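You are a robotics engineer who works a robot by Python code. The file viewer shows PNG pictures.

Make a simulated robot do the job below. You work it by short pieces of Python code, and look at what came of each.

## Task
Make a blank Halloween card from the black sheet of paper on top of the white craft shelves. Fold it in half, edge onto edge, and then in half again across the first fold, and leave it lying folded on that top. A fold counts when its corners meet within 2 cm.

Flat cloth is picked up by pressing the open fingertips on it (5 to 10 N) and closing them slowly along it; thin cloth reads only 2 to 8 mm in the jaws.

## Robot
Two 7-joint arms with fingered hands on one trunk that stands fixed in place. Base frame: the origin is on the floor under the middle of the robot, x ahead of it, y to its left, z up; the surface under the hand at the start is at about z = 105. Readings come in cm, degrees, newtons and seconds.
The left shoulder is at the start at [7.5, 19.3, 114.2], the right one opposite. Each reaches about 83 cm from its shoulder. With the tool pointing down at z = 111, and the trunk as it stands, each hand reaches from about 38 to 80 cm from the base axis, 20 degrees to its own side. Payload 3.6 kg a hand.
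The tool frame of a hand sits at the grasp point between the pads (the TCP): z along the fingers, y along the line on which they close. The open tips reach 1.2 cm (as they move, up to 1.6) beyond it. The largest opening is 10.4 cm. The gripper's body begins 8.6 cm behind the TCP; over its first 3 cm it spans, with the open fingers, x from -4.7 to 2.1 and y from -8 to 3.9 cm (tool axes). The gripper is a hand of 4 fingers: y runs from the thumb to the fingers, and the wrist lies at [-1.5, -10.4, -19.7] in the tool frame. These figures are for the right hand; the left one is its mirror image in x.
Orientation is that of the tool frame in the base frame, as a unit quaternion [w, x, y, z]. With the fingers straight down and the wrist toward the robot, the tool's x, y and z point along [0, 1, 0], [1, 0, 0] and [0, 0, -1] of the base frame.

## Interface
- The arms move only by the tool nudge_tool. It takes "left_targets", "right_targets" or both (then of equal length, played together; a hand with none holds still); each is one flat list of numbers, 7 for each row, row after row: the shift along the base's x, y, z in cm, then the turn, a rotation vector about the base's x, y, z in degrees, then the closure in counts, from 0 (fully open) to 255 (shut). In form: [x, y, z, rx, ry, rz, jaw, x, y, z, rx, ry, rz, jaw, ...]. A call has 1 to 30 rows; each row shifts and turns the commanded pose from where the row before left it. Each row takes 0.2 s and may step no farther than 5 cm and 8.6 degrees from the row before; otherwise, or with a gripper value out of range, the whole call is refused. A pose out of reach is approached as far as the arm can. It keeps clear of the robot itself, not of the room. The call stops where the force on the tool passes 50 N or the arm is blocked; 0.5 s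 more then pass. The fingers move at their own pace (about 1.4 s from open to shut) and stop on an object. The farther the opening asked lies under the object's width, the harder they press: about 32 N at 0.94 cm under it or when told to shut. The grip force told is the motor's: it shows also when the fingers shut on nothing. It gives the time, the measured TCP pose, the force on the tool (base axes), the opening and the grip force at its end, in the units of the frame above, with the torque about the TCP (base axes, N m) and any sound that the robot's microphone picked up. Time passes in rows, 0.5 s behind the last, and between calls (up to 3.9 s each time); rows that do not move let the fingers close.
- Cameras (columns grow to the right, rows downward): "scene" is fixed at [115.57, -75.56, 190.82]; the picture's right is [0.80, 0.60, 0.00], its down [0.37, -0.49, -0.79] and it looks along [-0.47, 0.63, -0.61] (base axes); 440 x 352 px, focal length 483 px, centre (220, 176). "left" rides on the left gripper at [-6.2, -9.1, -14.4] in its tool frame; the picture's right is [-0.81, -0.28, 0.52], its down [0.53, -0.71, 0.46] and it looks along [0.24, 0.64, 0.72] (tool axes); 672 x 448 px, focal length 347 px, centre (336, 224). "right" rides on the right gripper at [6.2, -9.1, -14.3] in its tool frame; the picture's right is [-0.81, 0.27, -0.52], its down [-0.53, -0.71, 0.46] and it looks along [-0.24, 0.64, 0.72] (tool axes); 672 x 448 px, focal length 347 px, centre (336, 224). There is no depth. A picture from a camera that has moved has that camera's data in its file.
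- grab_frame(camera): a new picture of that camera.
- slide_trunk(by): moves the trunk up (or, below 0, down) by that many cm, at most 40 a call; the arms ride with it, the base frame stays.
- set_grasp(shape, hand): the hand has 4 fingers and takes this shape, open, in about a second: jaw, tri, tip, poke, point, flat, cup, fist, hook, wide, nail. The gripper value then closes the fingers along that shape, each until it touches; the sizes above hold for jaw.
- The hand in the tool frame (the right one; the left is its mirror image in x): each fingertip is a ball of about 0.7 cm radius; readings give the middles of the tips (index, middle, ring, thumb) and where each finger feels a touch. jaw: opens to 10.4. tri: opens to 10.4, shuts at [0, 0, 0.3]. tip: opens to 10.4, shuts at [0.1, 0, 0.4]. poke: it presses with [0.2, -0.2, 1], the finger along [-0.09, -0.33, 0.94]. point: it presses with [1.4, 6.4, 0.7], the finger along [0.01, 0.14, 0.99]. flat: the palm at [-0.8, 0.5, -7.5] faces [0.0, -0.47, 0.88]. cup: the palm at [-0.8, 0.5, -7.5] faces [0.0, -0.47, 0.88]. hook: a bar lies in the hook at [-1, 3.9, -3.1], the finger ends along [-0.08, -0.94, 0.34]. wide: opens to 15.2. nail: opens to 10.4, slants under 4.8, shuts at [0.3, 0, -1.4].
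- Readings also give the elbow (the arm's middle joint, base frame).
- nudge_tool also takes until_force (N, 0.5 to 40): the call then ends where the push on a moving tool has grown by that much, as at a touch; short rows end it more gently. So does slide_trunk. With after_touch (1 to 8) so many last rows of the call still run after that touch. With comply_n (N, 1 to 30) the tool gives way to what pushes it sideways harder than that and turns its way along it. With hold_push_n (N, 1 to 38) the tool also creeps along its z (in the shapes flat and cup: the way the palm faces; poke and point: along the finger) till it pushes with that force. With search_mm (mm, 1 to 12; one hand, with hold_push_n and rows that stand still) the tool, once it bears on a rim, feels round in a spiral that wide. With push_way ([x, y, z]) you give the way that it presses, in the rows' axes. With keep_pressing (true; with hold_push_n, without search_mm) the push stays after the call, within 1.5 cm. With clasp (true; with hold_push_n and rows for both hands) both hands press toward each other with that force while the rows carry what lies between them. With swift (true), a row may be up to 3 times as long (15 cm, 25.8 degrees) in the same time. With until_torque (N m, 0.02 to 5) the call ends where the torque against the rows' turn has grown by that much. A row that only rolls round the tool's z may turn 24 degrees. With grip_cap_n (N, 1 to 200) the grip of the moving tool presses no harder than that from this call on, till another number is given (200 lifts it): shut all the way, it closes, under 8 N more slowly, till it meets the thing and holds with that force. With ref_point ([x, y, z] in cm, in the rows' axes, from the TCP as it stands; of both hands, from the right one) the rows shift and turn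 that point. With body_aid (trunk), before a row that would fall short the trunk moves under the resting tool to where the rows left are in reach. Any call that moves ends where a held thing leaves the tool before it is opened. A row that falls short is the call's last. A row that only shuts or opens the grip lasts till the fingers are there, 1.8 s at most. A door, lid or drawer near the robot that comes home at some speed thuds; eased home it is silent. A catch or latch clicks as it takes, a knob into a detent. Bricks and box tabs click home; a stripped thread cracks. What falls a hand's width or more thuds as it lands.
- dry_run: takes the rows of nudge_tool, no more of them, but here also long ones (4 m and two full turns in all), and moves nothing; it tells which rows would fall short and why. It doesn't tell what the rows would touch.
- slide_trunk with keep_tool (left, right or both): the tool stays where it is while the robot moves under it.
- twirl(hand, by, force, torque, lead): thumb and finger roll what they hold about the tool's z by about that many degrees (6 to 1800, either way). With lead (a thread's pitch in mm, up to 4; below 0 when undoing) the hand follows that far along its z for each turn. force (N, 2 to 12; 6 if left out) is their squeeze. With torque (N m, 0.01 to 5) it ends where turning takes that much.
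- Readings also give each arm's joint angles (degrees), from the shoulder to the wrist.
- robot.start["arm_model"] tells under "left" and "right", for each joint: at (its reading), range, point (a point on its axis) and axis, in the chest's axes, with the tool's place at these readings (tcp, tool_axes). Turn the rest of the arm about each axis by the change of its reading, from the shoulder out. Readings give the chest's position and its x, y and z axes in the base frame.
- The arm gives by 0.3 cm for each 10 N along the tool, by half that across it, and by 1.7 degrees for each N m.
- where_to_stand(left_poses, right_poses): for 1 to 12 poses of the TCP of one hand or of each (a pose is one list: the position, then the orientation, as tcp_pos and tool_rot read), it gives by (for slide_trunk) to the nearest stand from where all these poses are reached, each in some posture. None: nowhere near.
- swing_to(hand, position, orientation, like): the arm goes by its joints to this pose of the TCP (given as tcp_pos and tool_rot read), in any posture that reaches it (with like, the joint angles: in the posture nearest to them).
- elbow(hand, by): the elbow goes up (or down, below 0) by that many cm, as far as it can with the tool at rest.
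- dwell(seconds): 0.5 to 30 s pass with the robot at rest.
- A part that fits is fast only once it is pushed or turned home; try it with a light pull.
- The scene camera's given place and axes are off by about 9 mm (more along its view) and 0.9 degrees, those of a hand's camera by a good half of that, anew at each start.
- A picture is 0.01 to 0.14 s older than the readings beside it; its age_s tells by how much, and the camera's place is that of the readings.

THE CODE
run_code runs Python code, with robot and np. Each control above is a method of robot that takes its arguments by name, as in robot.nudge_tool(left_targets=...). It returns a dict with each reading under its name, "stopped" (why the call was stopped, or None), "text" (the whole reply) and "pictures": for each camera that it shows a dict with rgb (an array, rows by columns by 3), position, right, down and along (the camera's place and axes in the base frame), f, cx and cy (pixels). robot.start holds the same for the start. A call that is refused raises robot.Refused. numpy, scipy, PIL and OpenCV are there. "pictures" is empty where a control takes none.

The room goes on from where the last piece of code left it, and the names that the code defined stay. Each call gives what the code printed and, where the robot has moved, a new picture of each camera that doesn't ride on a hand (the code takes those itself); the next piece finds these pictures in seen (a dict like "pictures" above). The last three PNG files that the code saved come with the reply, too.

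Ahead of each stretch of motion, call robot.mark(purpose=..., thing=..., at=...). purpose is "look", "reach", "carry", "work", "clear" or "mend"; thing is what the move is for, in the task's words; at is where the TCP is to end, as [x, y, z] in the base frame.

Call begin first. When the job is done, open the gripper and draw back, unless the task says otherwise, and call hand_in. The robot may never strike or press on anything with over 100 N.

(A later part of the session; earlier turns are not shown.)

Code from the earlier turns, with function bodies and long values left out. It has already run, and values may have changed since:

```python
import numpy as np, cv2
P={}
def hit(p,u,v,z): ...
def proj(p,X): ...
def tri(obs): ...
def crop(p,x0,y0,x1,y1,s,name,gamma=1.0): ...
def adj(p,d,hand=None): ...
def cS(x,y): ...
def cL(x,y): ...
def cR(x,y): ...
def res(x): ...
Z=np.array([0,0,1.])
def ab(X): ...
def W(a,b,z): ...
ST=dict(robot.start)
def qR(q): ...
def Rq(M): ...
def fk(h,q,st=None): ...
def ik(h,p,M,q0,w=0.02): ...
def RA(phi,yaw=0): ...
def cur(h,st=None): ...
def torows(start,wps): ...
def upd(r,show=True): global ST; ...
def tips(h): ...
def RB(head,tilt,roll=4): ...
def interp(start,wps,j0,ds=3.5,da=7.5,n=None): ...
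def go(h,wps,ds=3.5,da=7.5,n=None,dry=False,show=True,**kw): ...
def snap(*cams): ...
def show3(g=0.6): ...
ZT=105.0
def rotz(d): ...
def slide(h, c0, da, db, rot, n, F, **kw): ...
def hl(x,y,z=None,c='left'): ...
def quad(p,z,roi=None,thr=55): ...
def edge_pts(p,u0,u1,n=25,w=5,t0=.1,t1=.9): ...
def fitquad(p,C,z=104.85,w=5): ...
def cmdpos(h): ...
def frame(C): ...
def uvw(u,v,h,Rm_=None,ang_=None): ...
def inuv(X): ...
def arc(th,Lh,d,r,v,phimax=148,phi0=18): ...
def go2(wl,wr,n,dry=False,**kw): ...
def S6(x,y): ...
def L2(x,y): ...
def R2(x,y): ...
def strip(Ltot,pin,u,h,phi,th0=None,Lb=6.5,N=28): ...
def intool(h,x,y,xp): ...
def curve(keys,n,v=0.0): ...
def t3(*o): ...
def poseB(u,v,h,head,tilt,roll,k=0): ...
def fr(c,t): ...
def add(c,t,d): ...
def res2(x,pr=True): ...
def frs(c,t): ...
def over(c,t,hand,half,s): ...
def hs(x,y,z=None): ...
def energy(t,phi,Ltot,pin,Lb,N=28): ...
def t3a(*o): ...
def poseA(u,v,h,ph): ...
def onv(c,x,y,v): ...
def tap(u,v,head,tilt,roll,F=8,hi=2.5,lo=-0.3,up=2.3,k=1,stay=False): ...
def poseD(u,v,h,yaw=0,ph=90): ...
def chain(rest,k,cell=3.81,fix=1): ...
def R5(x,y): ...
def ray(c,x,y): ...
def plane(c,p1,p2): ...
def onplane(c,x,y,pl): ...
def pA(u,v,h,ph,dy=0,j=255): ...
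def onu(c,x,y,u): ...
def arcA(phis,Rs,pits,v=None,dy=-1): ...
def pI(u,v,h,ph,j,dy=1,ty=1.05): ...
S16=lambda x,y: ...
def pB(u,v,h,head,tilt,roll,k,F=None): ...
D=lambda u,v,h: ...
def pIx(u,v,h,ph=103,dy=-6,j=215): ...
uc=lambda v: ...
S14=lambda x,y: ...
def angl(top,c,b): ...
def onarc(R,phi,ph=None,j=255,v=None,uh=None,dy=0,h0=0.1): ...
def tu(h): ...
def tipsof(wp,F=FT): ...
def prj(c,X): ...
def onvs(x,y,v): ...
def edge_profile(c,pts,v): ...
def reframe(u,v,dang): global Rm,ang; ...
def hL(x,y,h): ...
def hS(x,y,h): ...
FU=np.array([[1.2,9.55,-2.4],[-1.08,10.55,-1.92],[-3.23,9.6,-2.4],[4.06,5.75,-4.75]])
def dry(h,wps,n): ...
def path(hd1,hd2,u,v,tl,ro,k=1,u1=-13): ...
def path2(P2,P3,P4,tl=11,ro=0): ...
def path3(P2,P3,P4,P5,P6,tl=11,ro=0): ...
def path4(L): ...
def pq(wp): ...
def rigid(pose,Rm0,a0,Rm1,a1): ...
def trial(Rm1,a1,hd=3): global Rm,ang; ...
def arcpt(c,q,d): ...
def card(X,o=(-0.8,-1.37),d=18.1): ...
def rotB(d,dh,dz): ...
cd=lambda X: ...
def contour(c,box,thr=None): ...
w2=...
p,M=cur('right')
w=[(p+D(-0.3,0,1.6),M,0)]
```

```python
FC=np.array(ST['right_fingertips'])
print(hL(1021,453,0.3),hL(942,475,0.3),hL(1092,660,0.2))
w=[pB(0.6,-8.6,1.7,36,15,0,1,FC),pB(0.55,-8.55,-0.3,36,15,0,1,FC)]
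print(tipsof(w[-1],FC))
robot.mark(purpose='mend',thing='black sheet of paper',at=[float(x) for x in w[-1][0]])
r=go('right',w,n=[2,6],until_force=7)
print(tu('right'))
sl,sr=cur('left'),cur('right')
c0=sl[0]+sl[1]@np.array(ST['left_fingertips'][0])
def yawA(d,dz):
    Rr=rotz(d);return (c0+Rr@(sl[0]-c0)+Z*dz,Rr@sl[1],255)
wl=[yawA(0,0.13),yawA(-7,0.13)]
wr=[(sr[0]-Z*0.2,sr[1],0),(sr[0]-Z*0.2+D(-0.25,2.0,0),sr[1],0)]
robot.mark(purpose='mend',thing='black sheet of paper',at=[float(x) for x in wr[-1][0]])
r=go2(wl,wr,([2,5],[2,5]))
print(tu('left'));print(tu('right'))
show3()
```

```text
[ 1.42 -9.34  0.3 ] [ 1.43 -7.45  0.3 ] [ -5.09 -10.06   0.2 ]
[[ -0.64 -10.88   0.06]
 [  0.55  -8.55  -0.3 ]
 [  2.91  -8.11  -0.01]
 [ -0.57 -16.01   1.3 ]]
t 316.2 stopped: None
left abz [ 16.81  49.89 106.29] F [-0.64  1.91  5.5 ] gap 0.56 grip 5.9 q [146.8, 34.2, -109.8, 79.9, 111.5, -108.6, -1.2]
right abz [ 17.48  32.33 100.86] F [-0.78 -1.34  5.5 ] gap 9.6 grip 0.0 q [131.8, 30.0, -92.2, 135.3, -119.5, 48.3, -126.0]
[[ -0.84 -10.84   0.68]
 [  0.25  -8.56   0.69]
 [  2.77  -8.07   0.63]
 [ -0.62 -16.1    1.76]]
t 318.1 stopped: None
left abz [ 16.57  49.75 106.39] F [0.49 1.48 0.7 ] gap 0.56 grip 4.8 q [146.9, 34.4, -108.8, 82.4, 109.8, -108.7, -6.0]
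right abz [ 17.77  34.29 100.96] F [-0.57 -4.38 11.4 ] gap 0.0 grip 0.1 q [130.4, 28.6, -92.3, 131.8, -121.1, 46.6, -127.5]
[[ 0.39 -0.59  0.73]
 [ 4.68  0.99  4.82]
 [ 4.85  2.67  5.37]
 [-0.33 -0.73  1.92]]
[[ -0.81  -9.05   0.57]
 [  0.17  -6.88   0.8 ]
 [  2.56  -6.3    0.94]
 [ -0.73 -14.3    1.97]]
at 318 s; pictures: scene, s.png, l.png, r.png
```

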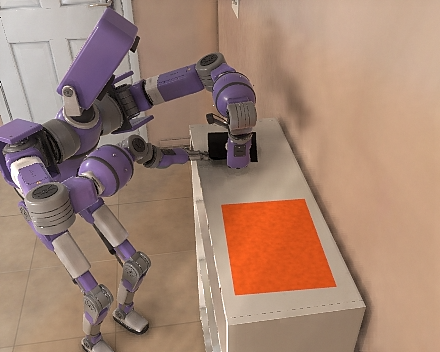

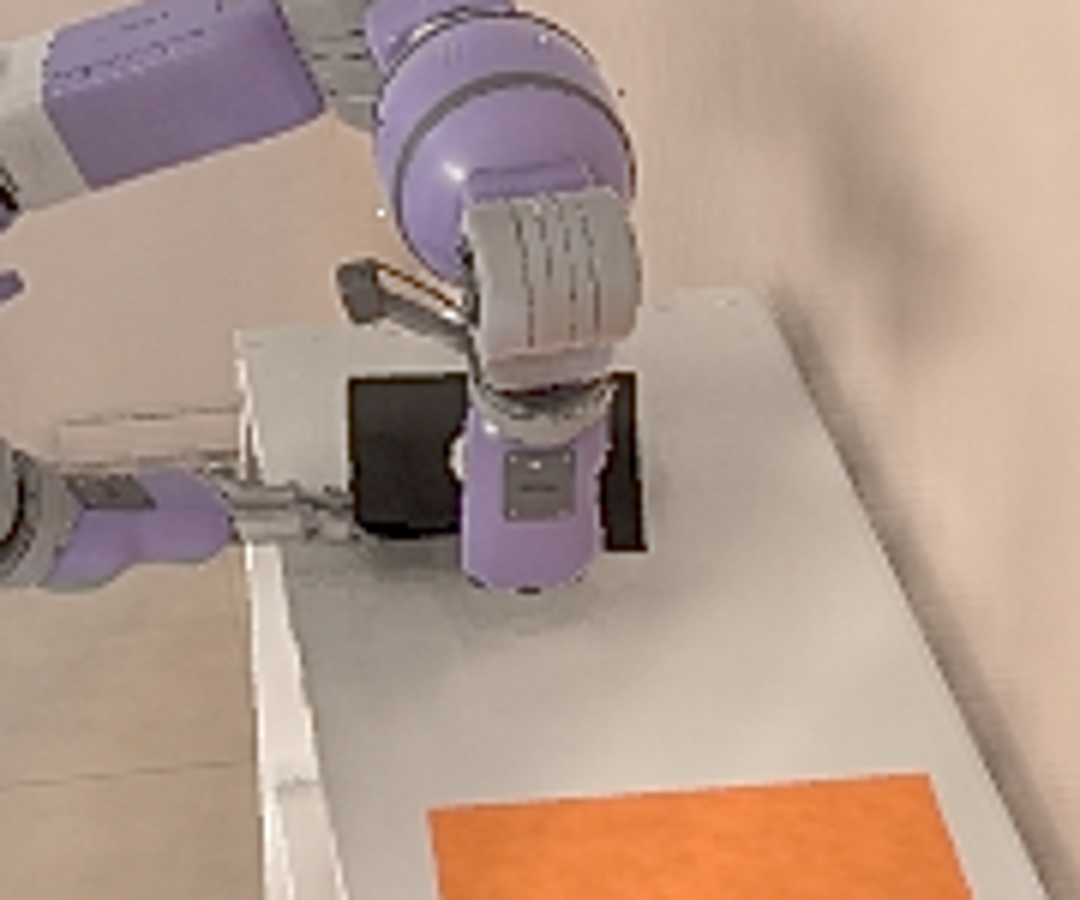

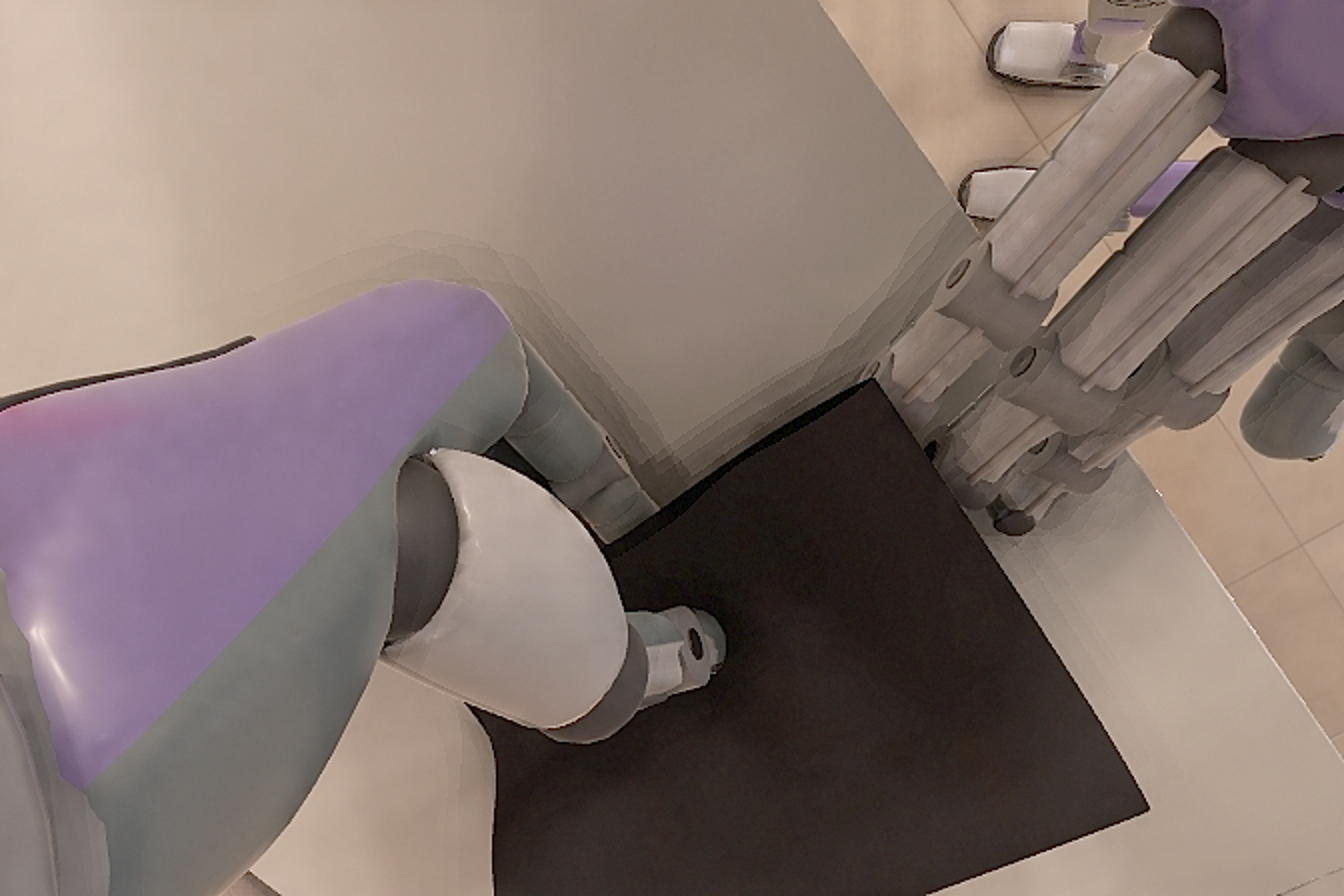

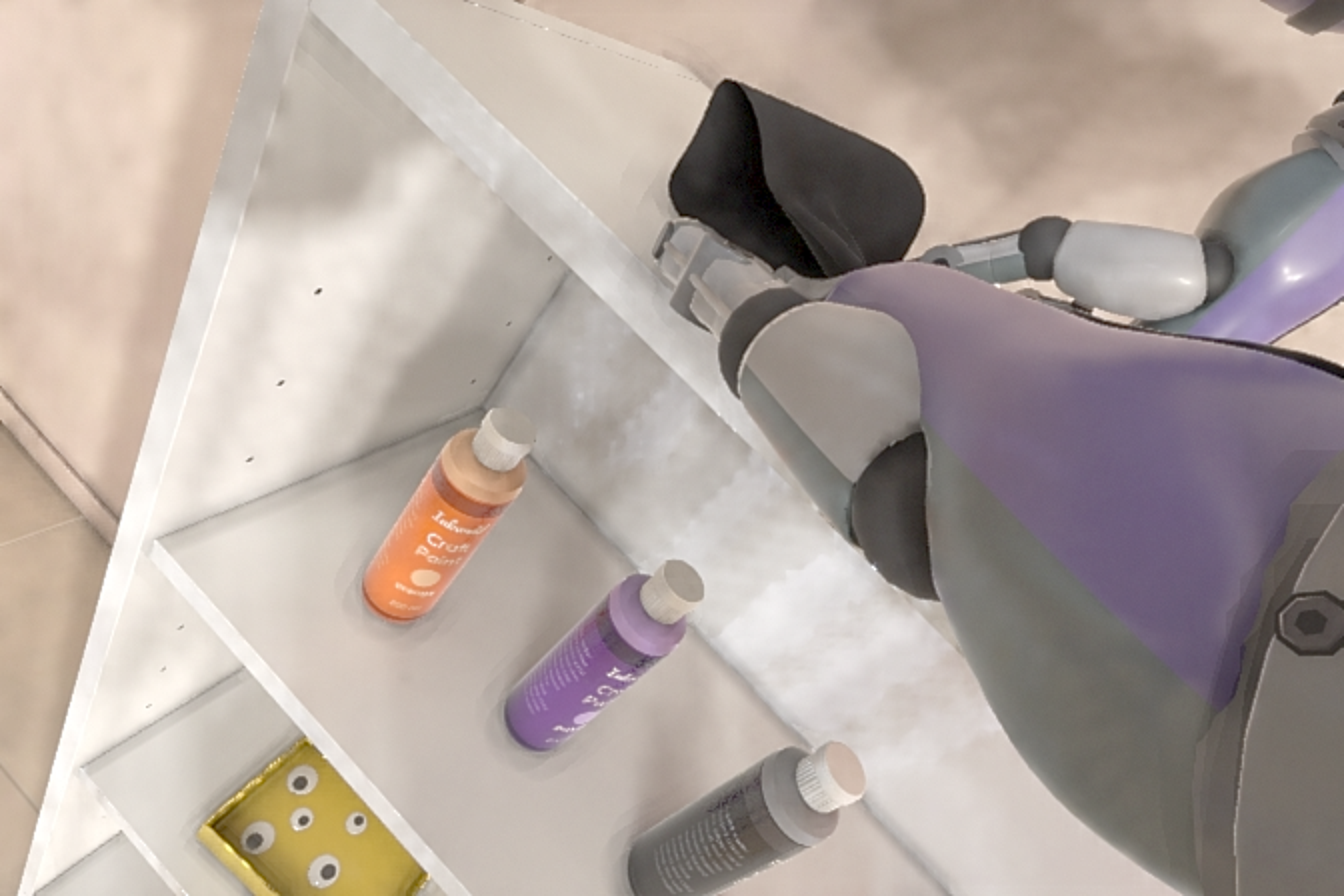

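```python
T1,e=t3(L2(1150,809),R2(729,79));print('top corner',T1,e)
print('flap near corner',t3(L2(875,379),S6(356,527)),[hL(875,379,h) for h in (2,3)])
print('base prof',[np.round(inuv(hit(P['right'],x/2,y/2,ZT+h)),2) for x,y,h in [(681,216,0.05),(672,200,0.15),(669,186,0.5)]])
print('wall',[np.round(onv('right',x,y,T1[1]),2) for x,y in [(681,216),(669,186),(680,160),(700,125),(715,92),(729,79),(745,90),(762,140),(770,190),(800,235)]])
print('far corner',hS(647,550,1.5),'far top',t3(S6(636,373),R2(900,160)))
crop(P['right'],310,25,480,150,7,'r.png',0.3)
crop(P['scene'],195,110,275,175,14,'s.png',0.35)
```

```text
top corner [-6.69 -8.38  4.43] [array([-0.5, -0.4]), array([-0. , -0.4])]
flap near corner (array([ 3.99, -6.93,  2.36]), [array([ 3.5, -1.7]), array([0.5, 0. ])]) [array([ 3.87, -6.81,  2.  ]), array([ 4.2 , -6.72,  3.  ])]
base prof [array([-5.6 , -7.72,  0.05]), array([-6.36, -7.6 ,  0.15]), array([-6.61, -7.88,  0.5 ])]
wall [array([-5.18, -8.38,  0.28]), array([-6.27, -8.38,  0.66]), array([-6.49, -8.38,  1.54]), array([-6.61, -8.38,  2.8 ]), array([-6.84, -8.38,  3.85]), array([-6.68, -8.38,  4.42]), array([-5.95, -8.38,  4.52]), array([-4.4 , -8.38,  3.84]), array([-3.11, -8.38,  2.98]), array([-1.34, -8.38,  2.7 ])]
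far corner [3.56 7.34 1.5 ] far top (array([-6.37,  6.35,  5.29]), [array([0. , 0.6]), array([ 0.4, -2.1])])
at 318 s; pictures: r.png, s.png
```

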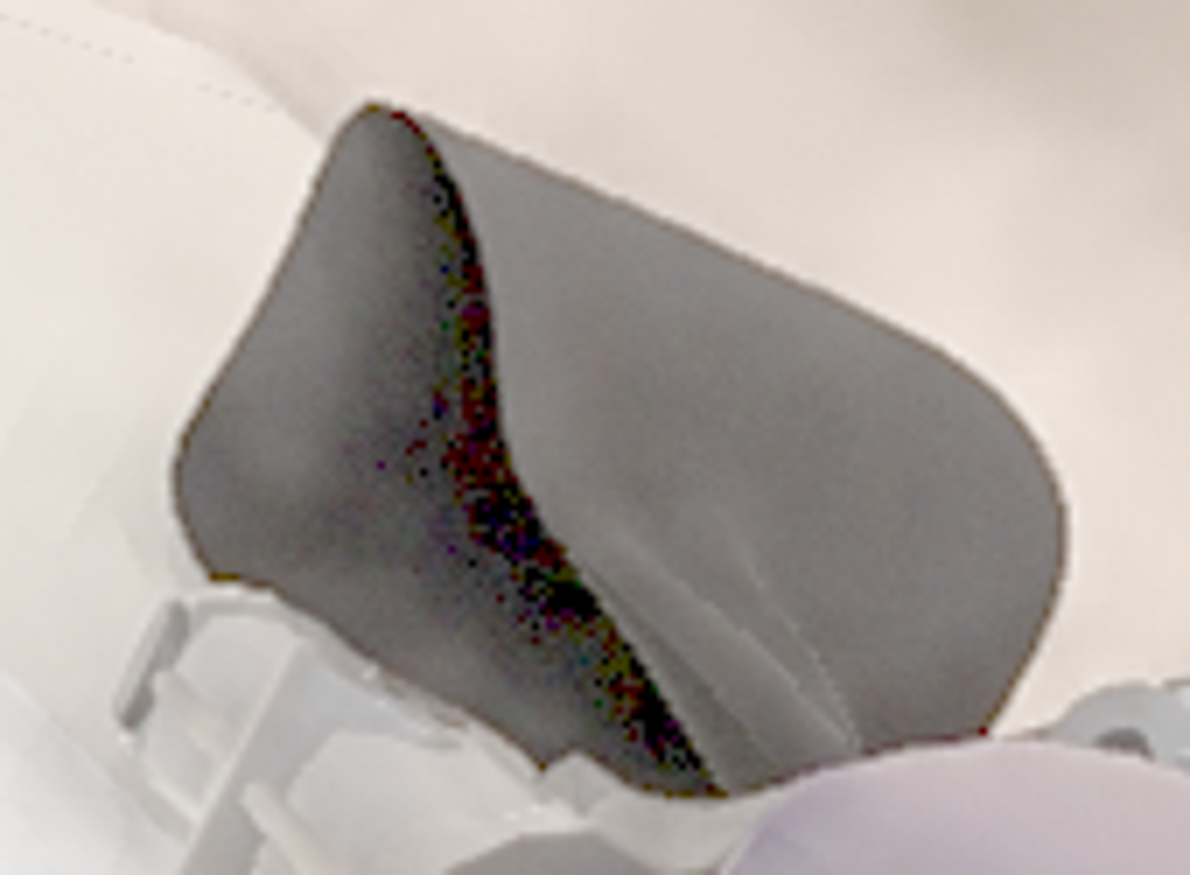

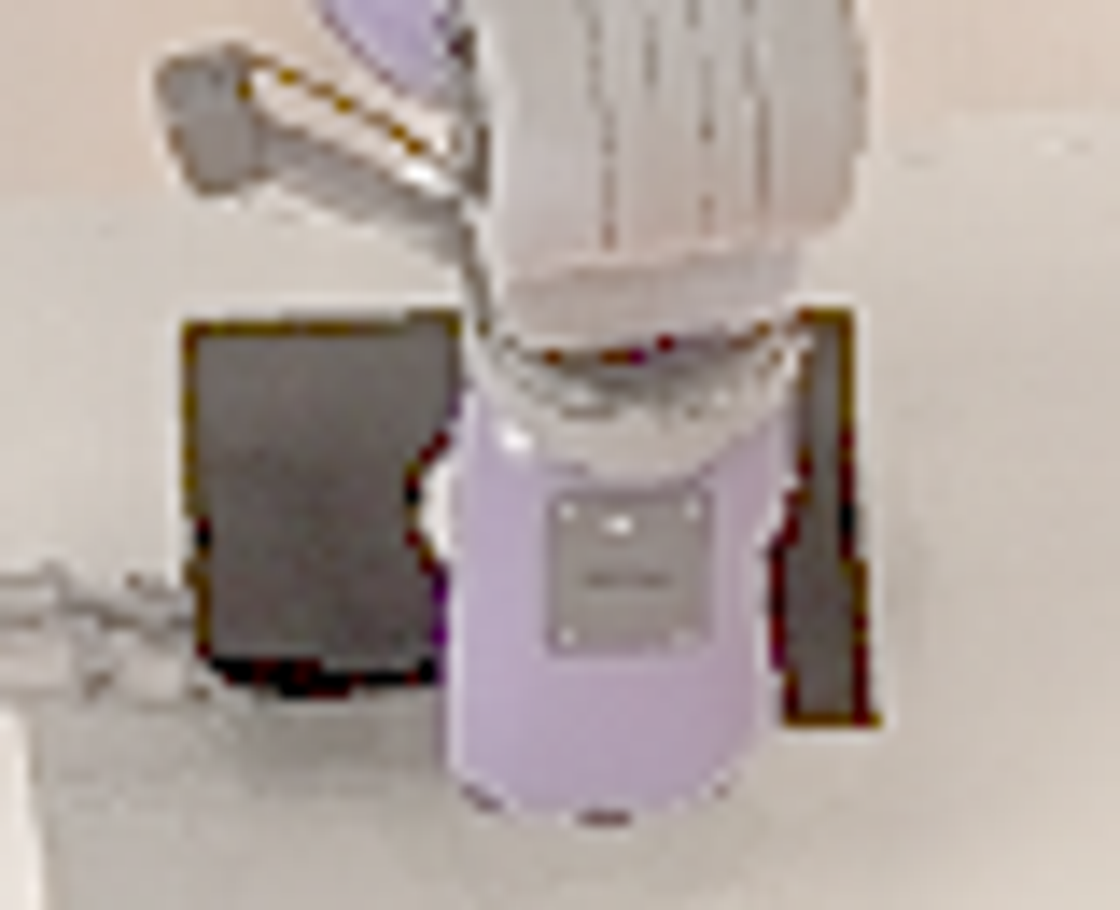

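```python
print([hL(660,510,h) for h in (1.5,2,2.5)],[hL(610,546,h) for h in (1.5,2,2.5)],[hL(760,440,h) for h in (1.5,2.5)])
print('far edge',[hL(x,y,h) for x,y,h in [(470,708,1.5),(494,750,2.5),(495,820,4),(493,893,5)]])
p,M=cur('right')
w=[(p+D(0,0,2.0),M,0),(p+D(0.6,-2.6,2.9),M,0)]
w2=[pB(-0.5,-10.0,5.6,33,13,0,1,FU),pB(-4.0,-8.0,7.2,30,12,6,1,FU),pB(-5.6,-3.0,6.8,27,11,12,1,FU),pB(-5.6,0.5,6.5,26,11,15,1,FU),pB(-5.7,0.5,2.5,26,11,12,1,FU),pB(-5.9,0.5,1.0,26,11,-3,1,FU)]
print(dry('right',w+w2,[2,2,2,2,2,2,3,3]))
print(tipsof(w2[-1],FU))
```

```text
[array([ 2.9 , -1.18,  1.5 ]), array([ 3.09, -1.32,  2.  ]), array([ 3.28, -1.47,  2.5 ])] [array([2.55, 0.37, 1.5 ]), array([2.76, 0.17, 2.  ]), array([ 2.96, -0.02,  2.5 ])] [array([ 3.49, -4.04,  1.5 ]), array([ 3.83, -4.13,  2.5 ])]
far edge [array([-0.19,  6.21,  1.5 ]), array([-1.  ,  5.57,  2.5 ]), array([-1.82,  5.5 ,  4.  ]), array([-2.91,  5.87,  5.  ])]
every row is in reach
[[-7.47 -1.49  1.05]
 [-5.9   0.5   1.  ]
 [-3.52  0.49  1.29]
 [-8.2  -6.65  2.03]]
at 318 s; pictures: scene
```

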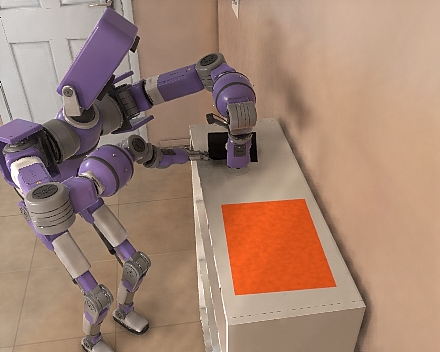

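```python
p,M=cur('left')
robot.mark(purpose='mend',thing='black sheet of paper',at=[float(x) for x in p])
r=upd(robot.nudge_tool(left_targets=[0,0,0,0,0,0,255]*3,hold_push_n=6,push_way=[0,0,-1],keep_pressing=True),False)
p,M=cur('right')
w=[(p+D(0,-0.1,2.2),M,0),(p+D(0.6,-2.8,3.1),M,0)]
robot.mark(purpose='mend',thing='black sheet of paper',at=[float(x) for x in w[-1][0]])
r=go('right',w,n=[3,2])
print(tu('right'))
w2=[pB(-0.5,-10.2,5.8,33,13,0,1,FU),pB(-4.0,-8.6,7.2,30,12,6,1,FU),pB(-5.6,-3.0,6.9,27,11,12,1,FU),pB(-5.6,0.5,6.6,26,11,15,1,FU)]
robot.mark(purpose='mend',thing='black sheet of paper',at=[float(x) for x in w2[-1][0]])
r=go('right',w2,n=[2,2,2,2])
print(tu('left'));print(tu('right'))
show3()
```

```text
t 320.7 stopped: None
left abz [ 16.76  49.85 106.37] F [0.57 0.14 4.2 ] gap 0.57 grip 4.6 q [147.7, 34.4, -108.5, 82.3, 110.1, -109.2, -6.0]
right abz [ 17.75  31.65 103.36] F [-0.07  0.35  0.5 ] gap 9.62 grip 0.0 q [138.2, 31.0, -90.1, 135.3, -110.7, 48.6, -127.4]
[[ -0.31 -11.36   2.92]
 [  0.94  -9.22   2.59]
 [  3.16  -8.65   2.92]
 [ -0.25 -16.57   4.19]]
t 322.6 stopped: None
left abz [ 16.74  49.82 106.34] F [1.27 0.28 6.4 ] gap 0.57 grip 4.7 q [147.7, 34.4, -108.5, 82.4, 110.1, -109.2, -5.9]
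right abz [ 10.84  42.26 106.91] F [-0.21 -0.64  0.4 ] gap 9.62 grip 0.1 q [134.5, 11.5, -85.7, 114.5, -114.1, 48.5, -110.9]
[[ 0.53 -0.6   0.74]
 [ 4.81  1.1   4.79]
 [ 4.98  2.79  5.34]
 [-0.28 -0.71  2.02]]
[[-7.03 -1.47  7.18]
 [-5.63  0.43  6.32]
 [-3.29  0.56  6.04]
 [-7.47 -6.53  8.9 ]]
at 323 s; pictures: scene, s.png, l.png, r.png
```

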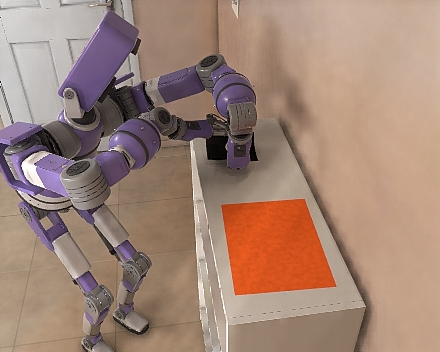

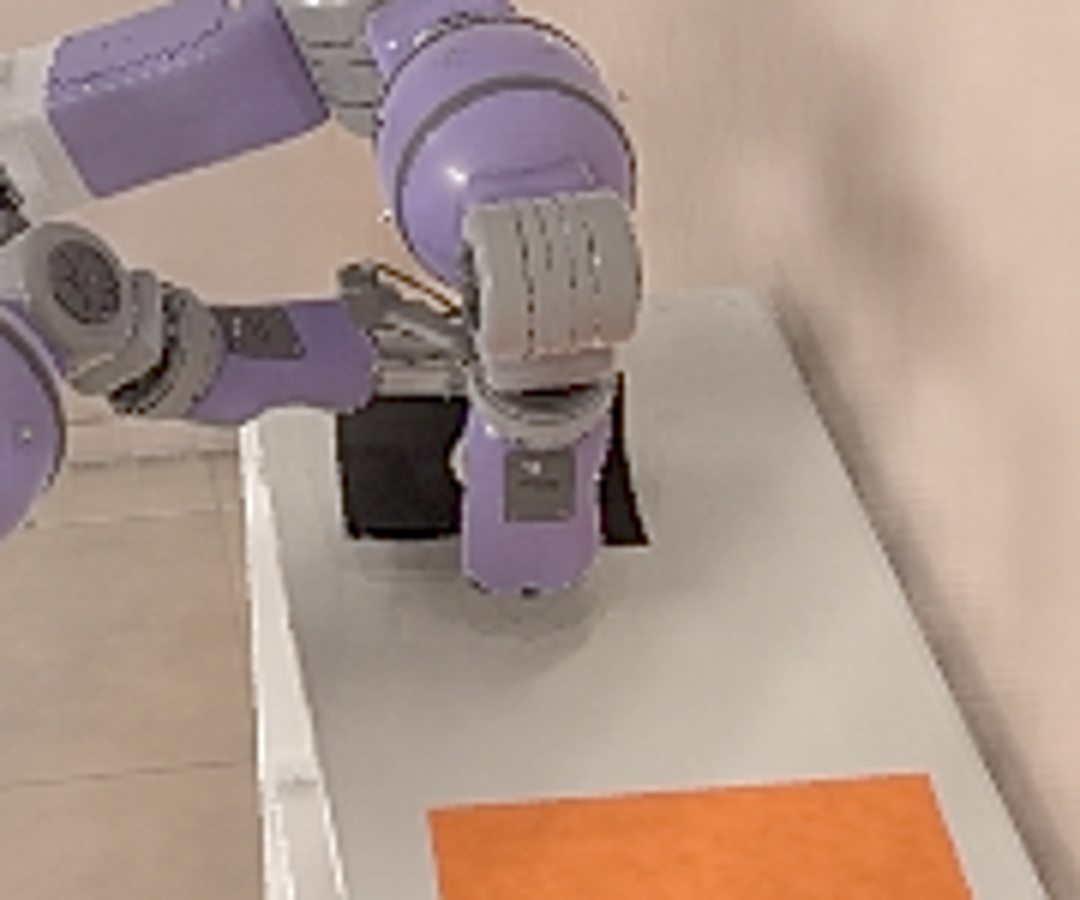

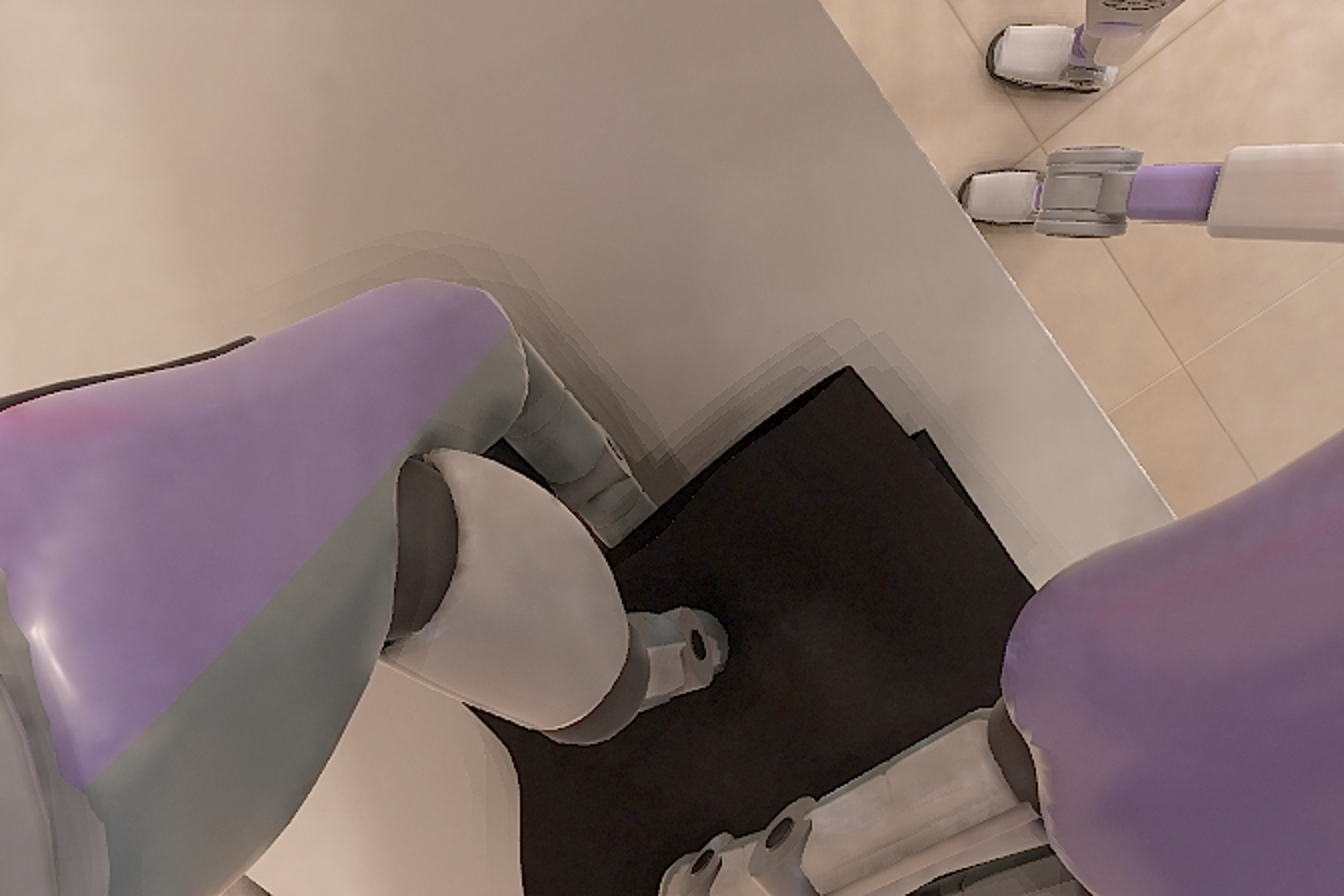

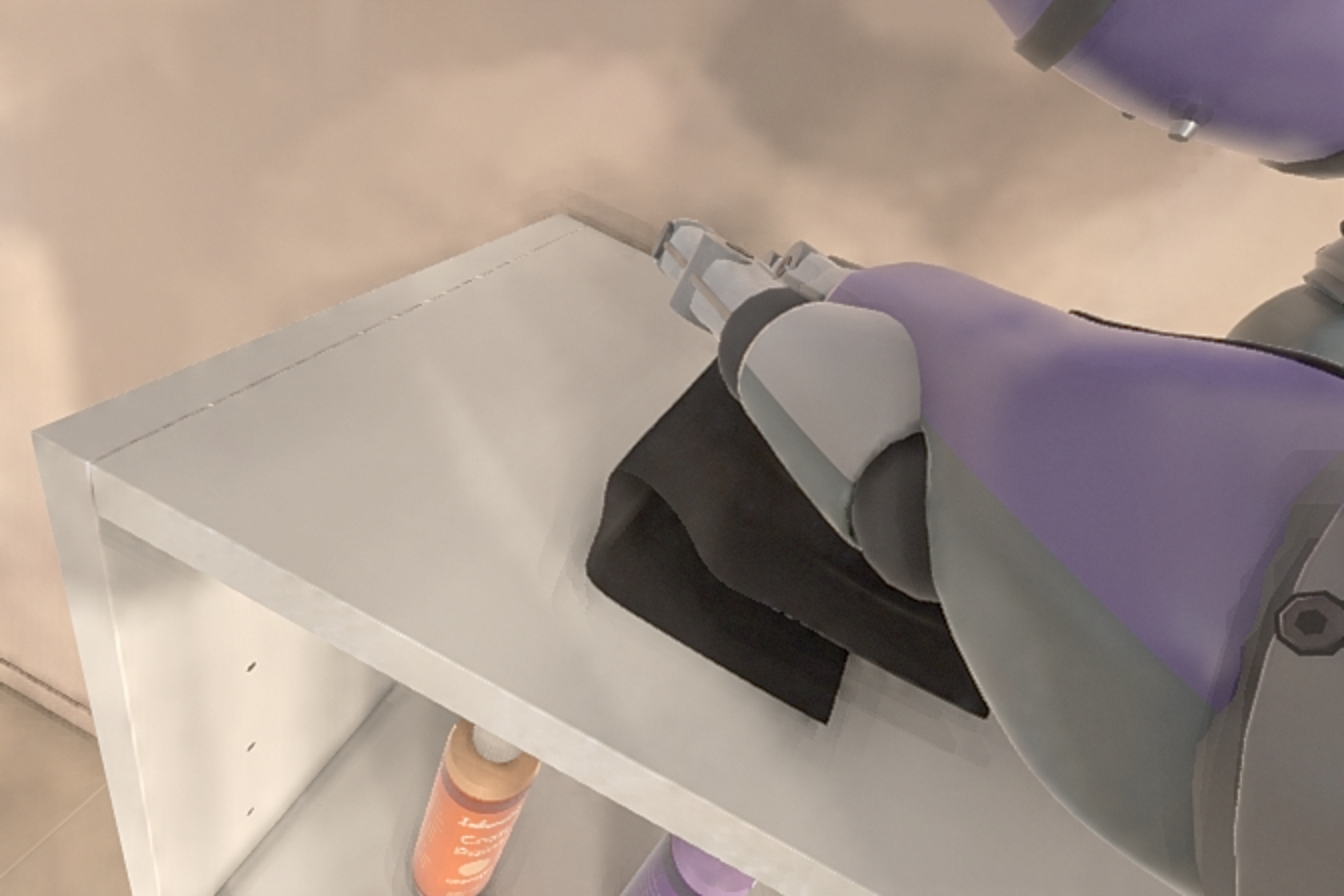

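```python
cb,e=t3(L2(924,429),R2(828,724));cf,e2=t3(L2(850,366),R2(988,717));print(cb,e,cf,e2)
def hR(x,y,h): return np.round(inuv(hit(P['right'],x/2,y/2,ZT+h)),2)
print('base near edge',[hR(x,y,h) for x,y,h in [(828,724,cb[2]),(700,648,0.1),(610,596,0.1),(590,578,0.2)]],'base right edge',hR(848,655,0.5))
print('top',hR(618,470,4.45),hR(680,400,4.7),hR(718,358,4.9))
print('flap edge',[hR(x,y,h) for x,y,h in [(700,555,3.0),(790,615,2.5),(900,678,2.3)]])
print('far corner',hS(649,545,1.5),hS(649,545,2.5))
crop(P['right'],280,160,510,370,5,'r.png',0.35)
```

```text
[ 1.51 -7.54  0.16] [array([-0.1,  1.3]), array([0.5, 1.2])] [ 4.4  -6.36  2.52] [array([-0.1,  1.5]), array([0.7, 1.2])]
base near edge [array([ 1.46, -7.49,  0.16]), array([-2.35, -8.1 ,  0.1 ]), array([-5.15, -8.63,  0.1 ]), array([-5.89, -8.66,  0.2 ])] base right edge [ 1.04 -5.15  0.5 ]
top [-6.02 -9.31  4.45] [-6.71 -5.43  4.7 ] [-7.25 -2.27  4.9 ]
flap edge [array([-3.5 , -8.35,  3.  ]), array([-0.89, -7.59,  2.5 ]), array([ 2.16, -6.82,  2.3 ])]
far corner [3.12 7.43 1.5 ] [4.52 7.43 2.5 ]
at 323 s; pictures: r.png
```

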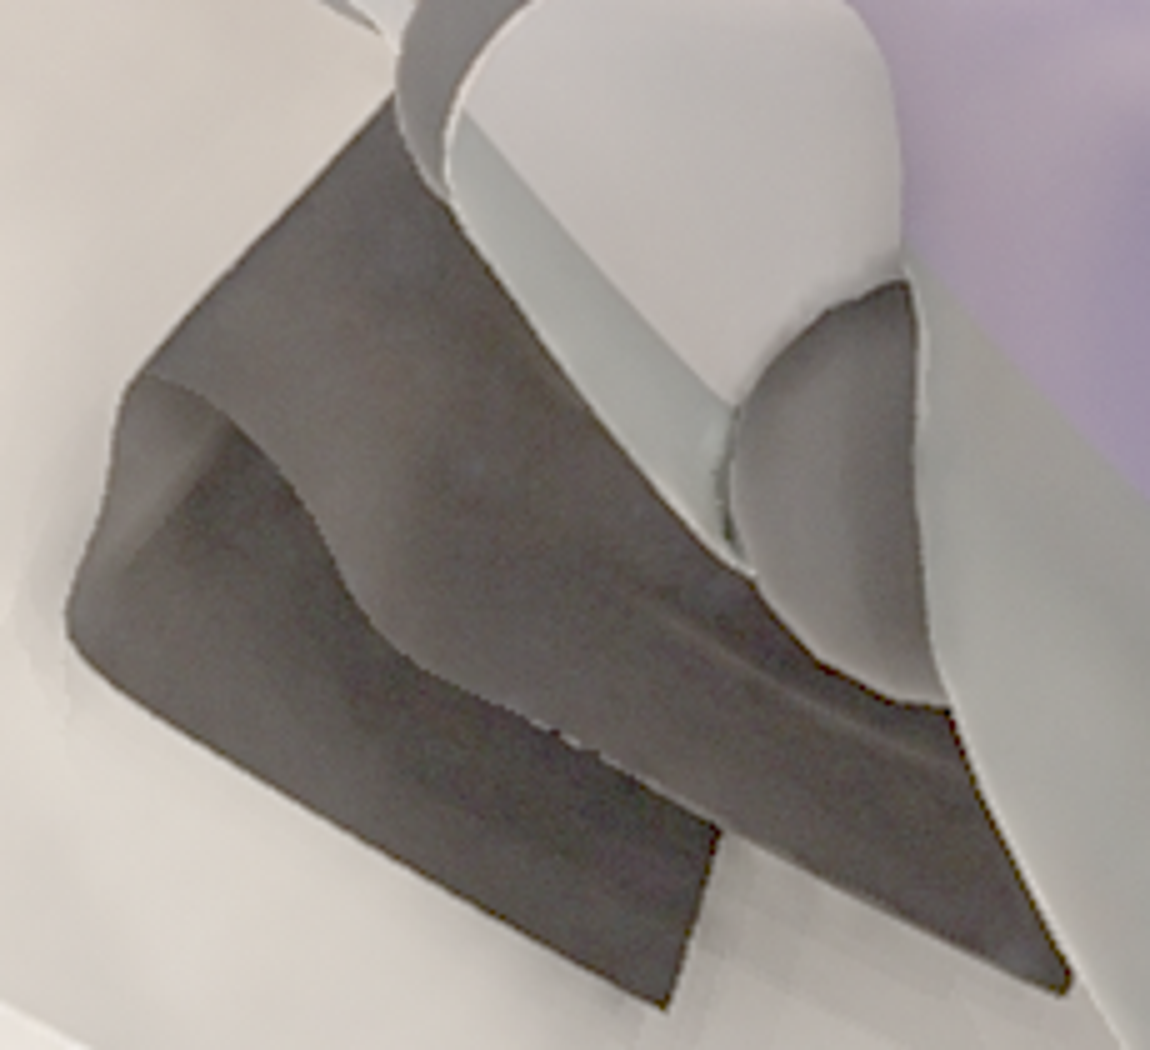

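```python
reframe(0.33,-0.11,9.0)
FC=np.array(ST['right_fingertips'])
w=[pB(-7.8,-0.5,5.7,21,11,15,0,FC),pB(-8.1,-0.6,3.9,24,11,12,0,FC),pB(-8.25,-0.6,2.6,25,10,2,0,FC)]
w3=[pB(-8.0,-0.6,1.0,25,9,-9,0,FC)]
print(dry('right',w+w3,[2,3,3,3]),tipsof(w[-1],FC),tipsof(w3[-1],FC))
robot.mark(purpose='mend',thing='black sheet of paper',at=[float(x) for x in w[-1][0]])
r=go('right',w,n=[2,3,3],until_force=7)
print(tu('left'));print(tu('right'))
show3()
```

```text
[16.69 50.16] -4.859999999999999
every row is in reach [[-8.25 -0.6   2.6 ]
 [-6.68  1.34  2.27]
 [-4.34  1.41  2.47]
 [-9.09 -5.8   3.59]] [[-8.   -0.6   1.  ]
 [-6.42  1.35  1.12]
 [-4.14  1.39  1.71]
 [-8.94 -5.86  1.33]]
t 325.1 stopped: None
left abz [ 16.79  49.77 106.31] F [ 2.33 -0.49  5.3 ] gap 0.55 grip 5.4 q [147.0, 34.5, -108.7, 82.4, 109.9, -108.6, -6.0]
right abz [ 12.26  42.77 102.64] F [-0.99  0.71  3.9 ] gap 0.0 grip 0.1 q [131.8, 11.5, -91.7, 116.1, -124.3, 45.9, -119.7]
[[ 0.17 -0.57  0.71]
 [ 4.66  0.43  4.76]
 [ 5.1   2.07  5.31]
 [-0.65 -0.55  1.99]]
[[-8.21 -0.63  3.19]
 [-6.55  1.28  2.77]
 [-4.29  1.38  2.97]
 [-8.87 -5.82  4.11]]
at 325 s; pictures: scene, s.png, l.png, r.png
```

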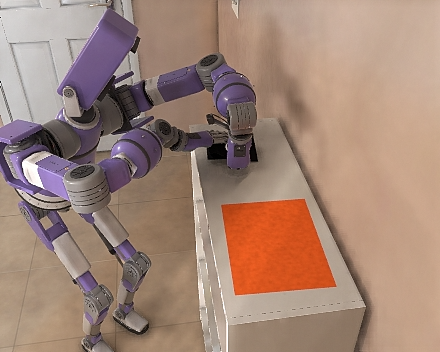

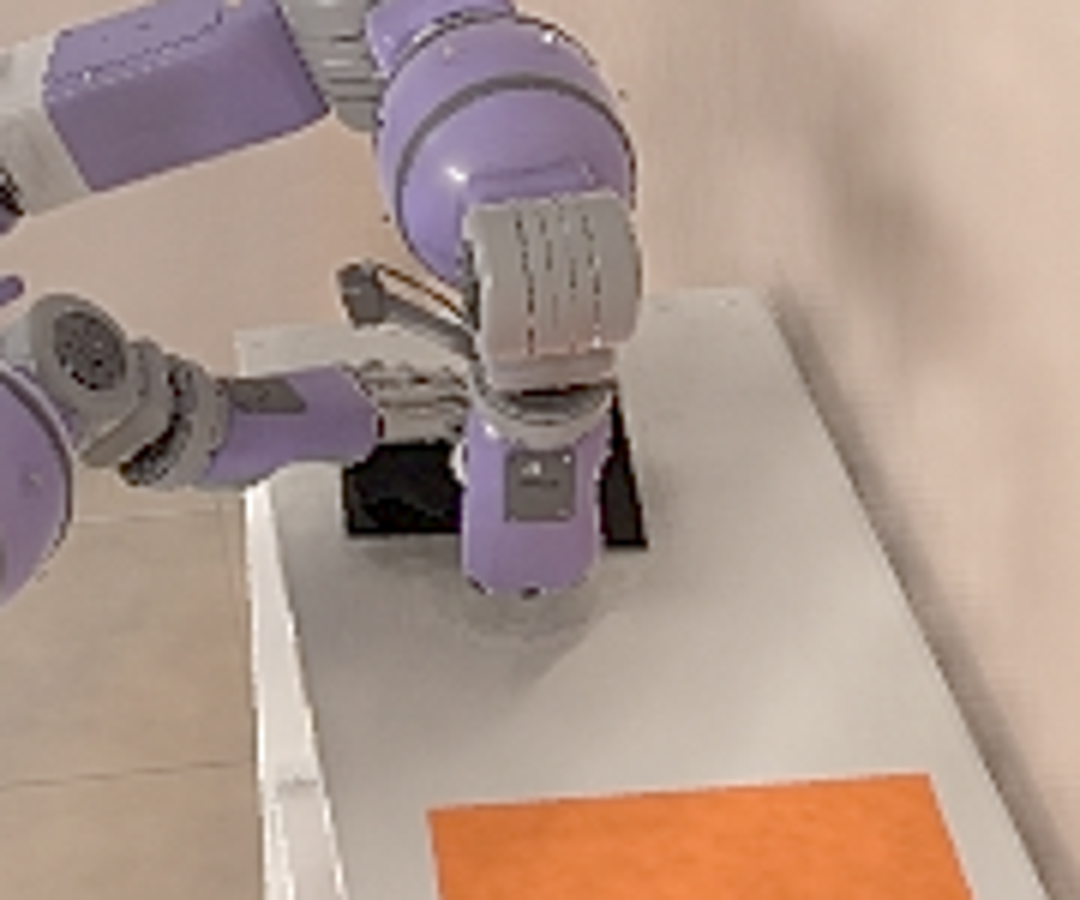

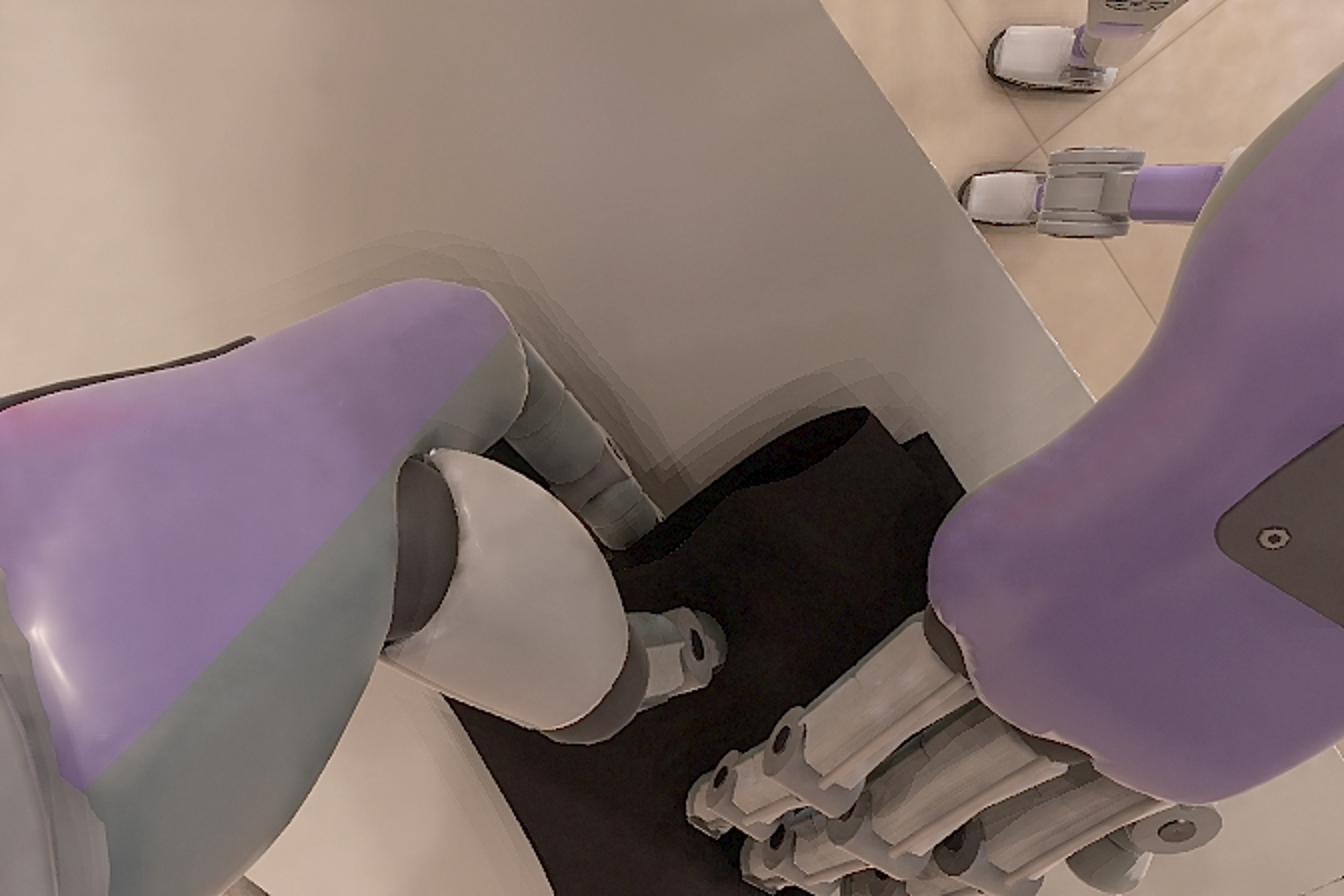

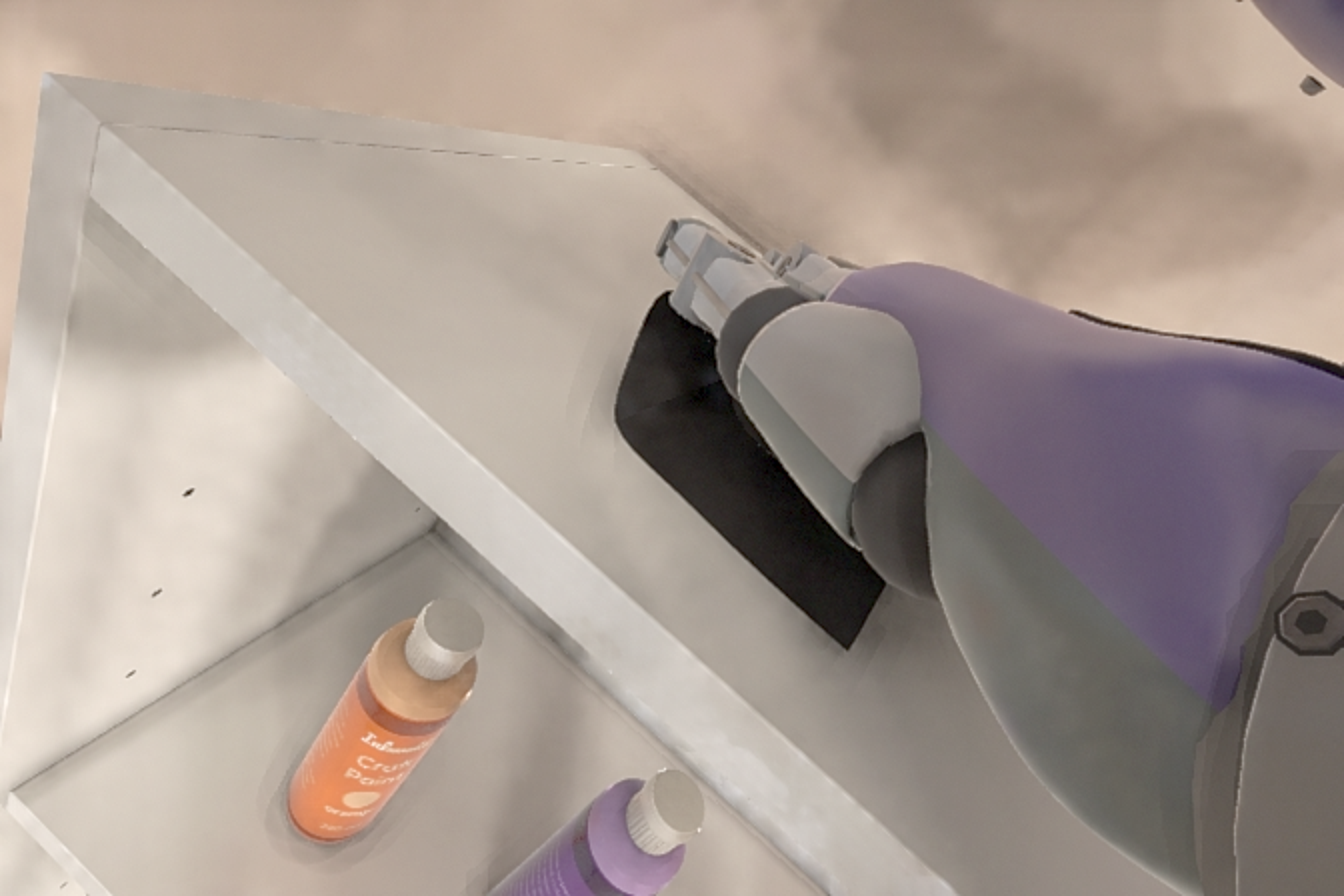

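```python
print([np.round(onv('right',x,y,-7.6),2) for x,y in [(848,650),(740,555),(650,468),(622,438),(615,410),(622,375),(640,335),(655,302),(668,291)]])
print([np.round(onv('right',x,y,-8.2),2) for x,y in [(640,335),(655,302),(668,291)]])
print(t3(L2(929,431),R2(848,650)),[hL(868,407,h) for h in (2,2.5,3)],hL(662,520,2.2))
crop(P['right'],290,100,470,335,4,'r.png',0.3)
crop(P['left'],200,180,560,448,4,'l.png',0.3)
```

```text
[array([-0.1 , -7.6 ,  0.01]), array([-3.33, -7.6 , -0.16]), array([-6.34, -7.6 , -0.14]), array([-7.35, -7.6 , -0.07]), array([-7.91, -7.6 ,  0.37]), array([-8.27, -7.6 ,  1.2 ]), array([-8.46, -7.6 ,  2.29]), array([-8.61, -7.6 ,  3.14]), array([-8.5 , -7.6 ,  3.54])]
[array([-8.26, -8.2 ,  2.55]), array([-8.4 , -8.2 ,  3.37]), array([-8.3 , -8.2 ,  3.75])]
(array([-0.1 , -7.63,  0.02]), [array([-0. ,  0.1]), array([0.1, 0.2])]) [array([ 1.98, -6.71,  2.  ]), array([ 2.16, -6.7 ,  2.5 ]), array([ 2.34, -6.69,  3.  ])] [ 2.36 -1.57  2.2 ]
at 325 s; pictures: r.png, l.png
```

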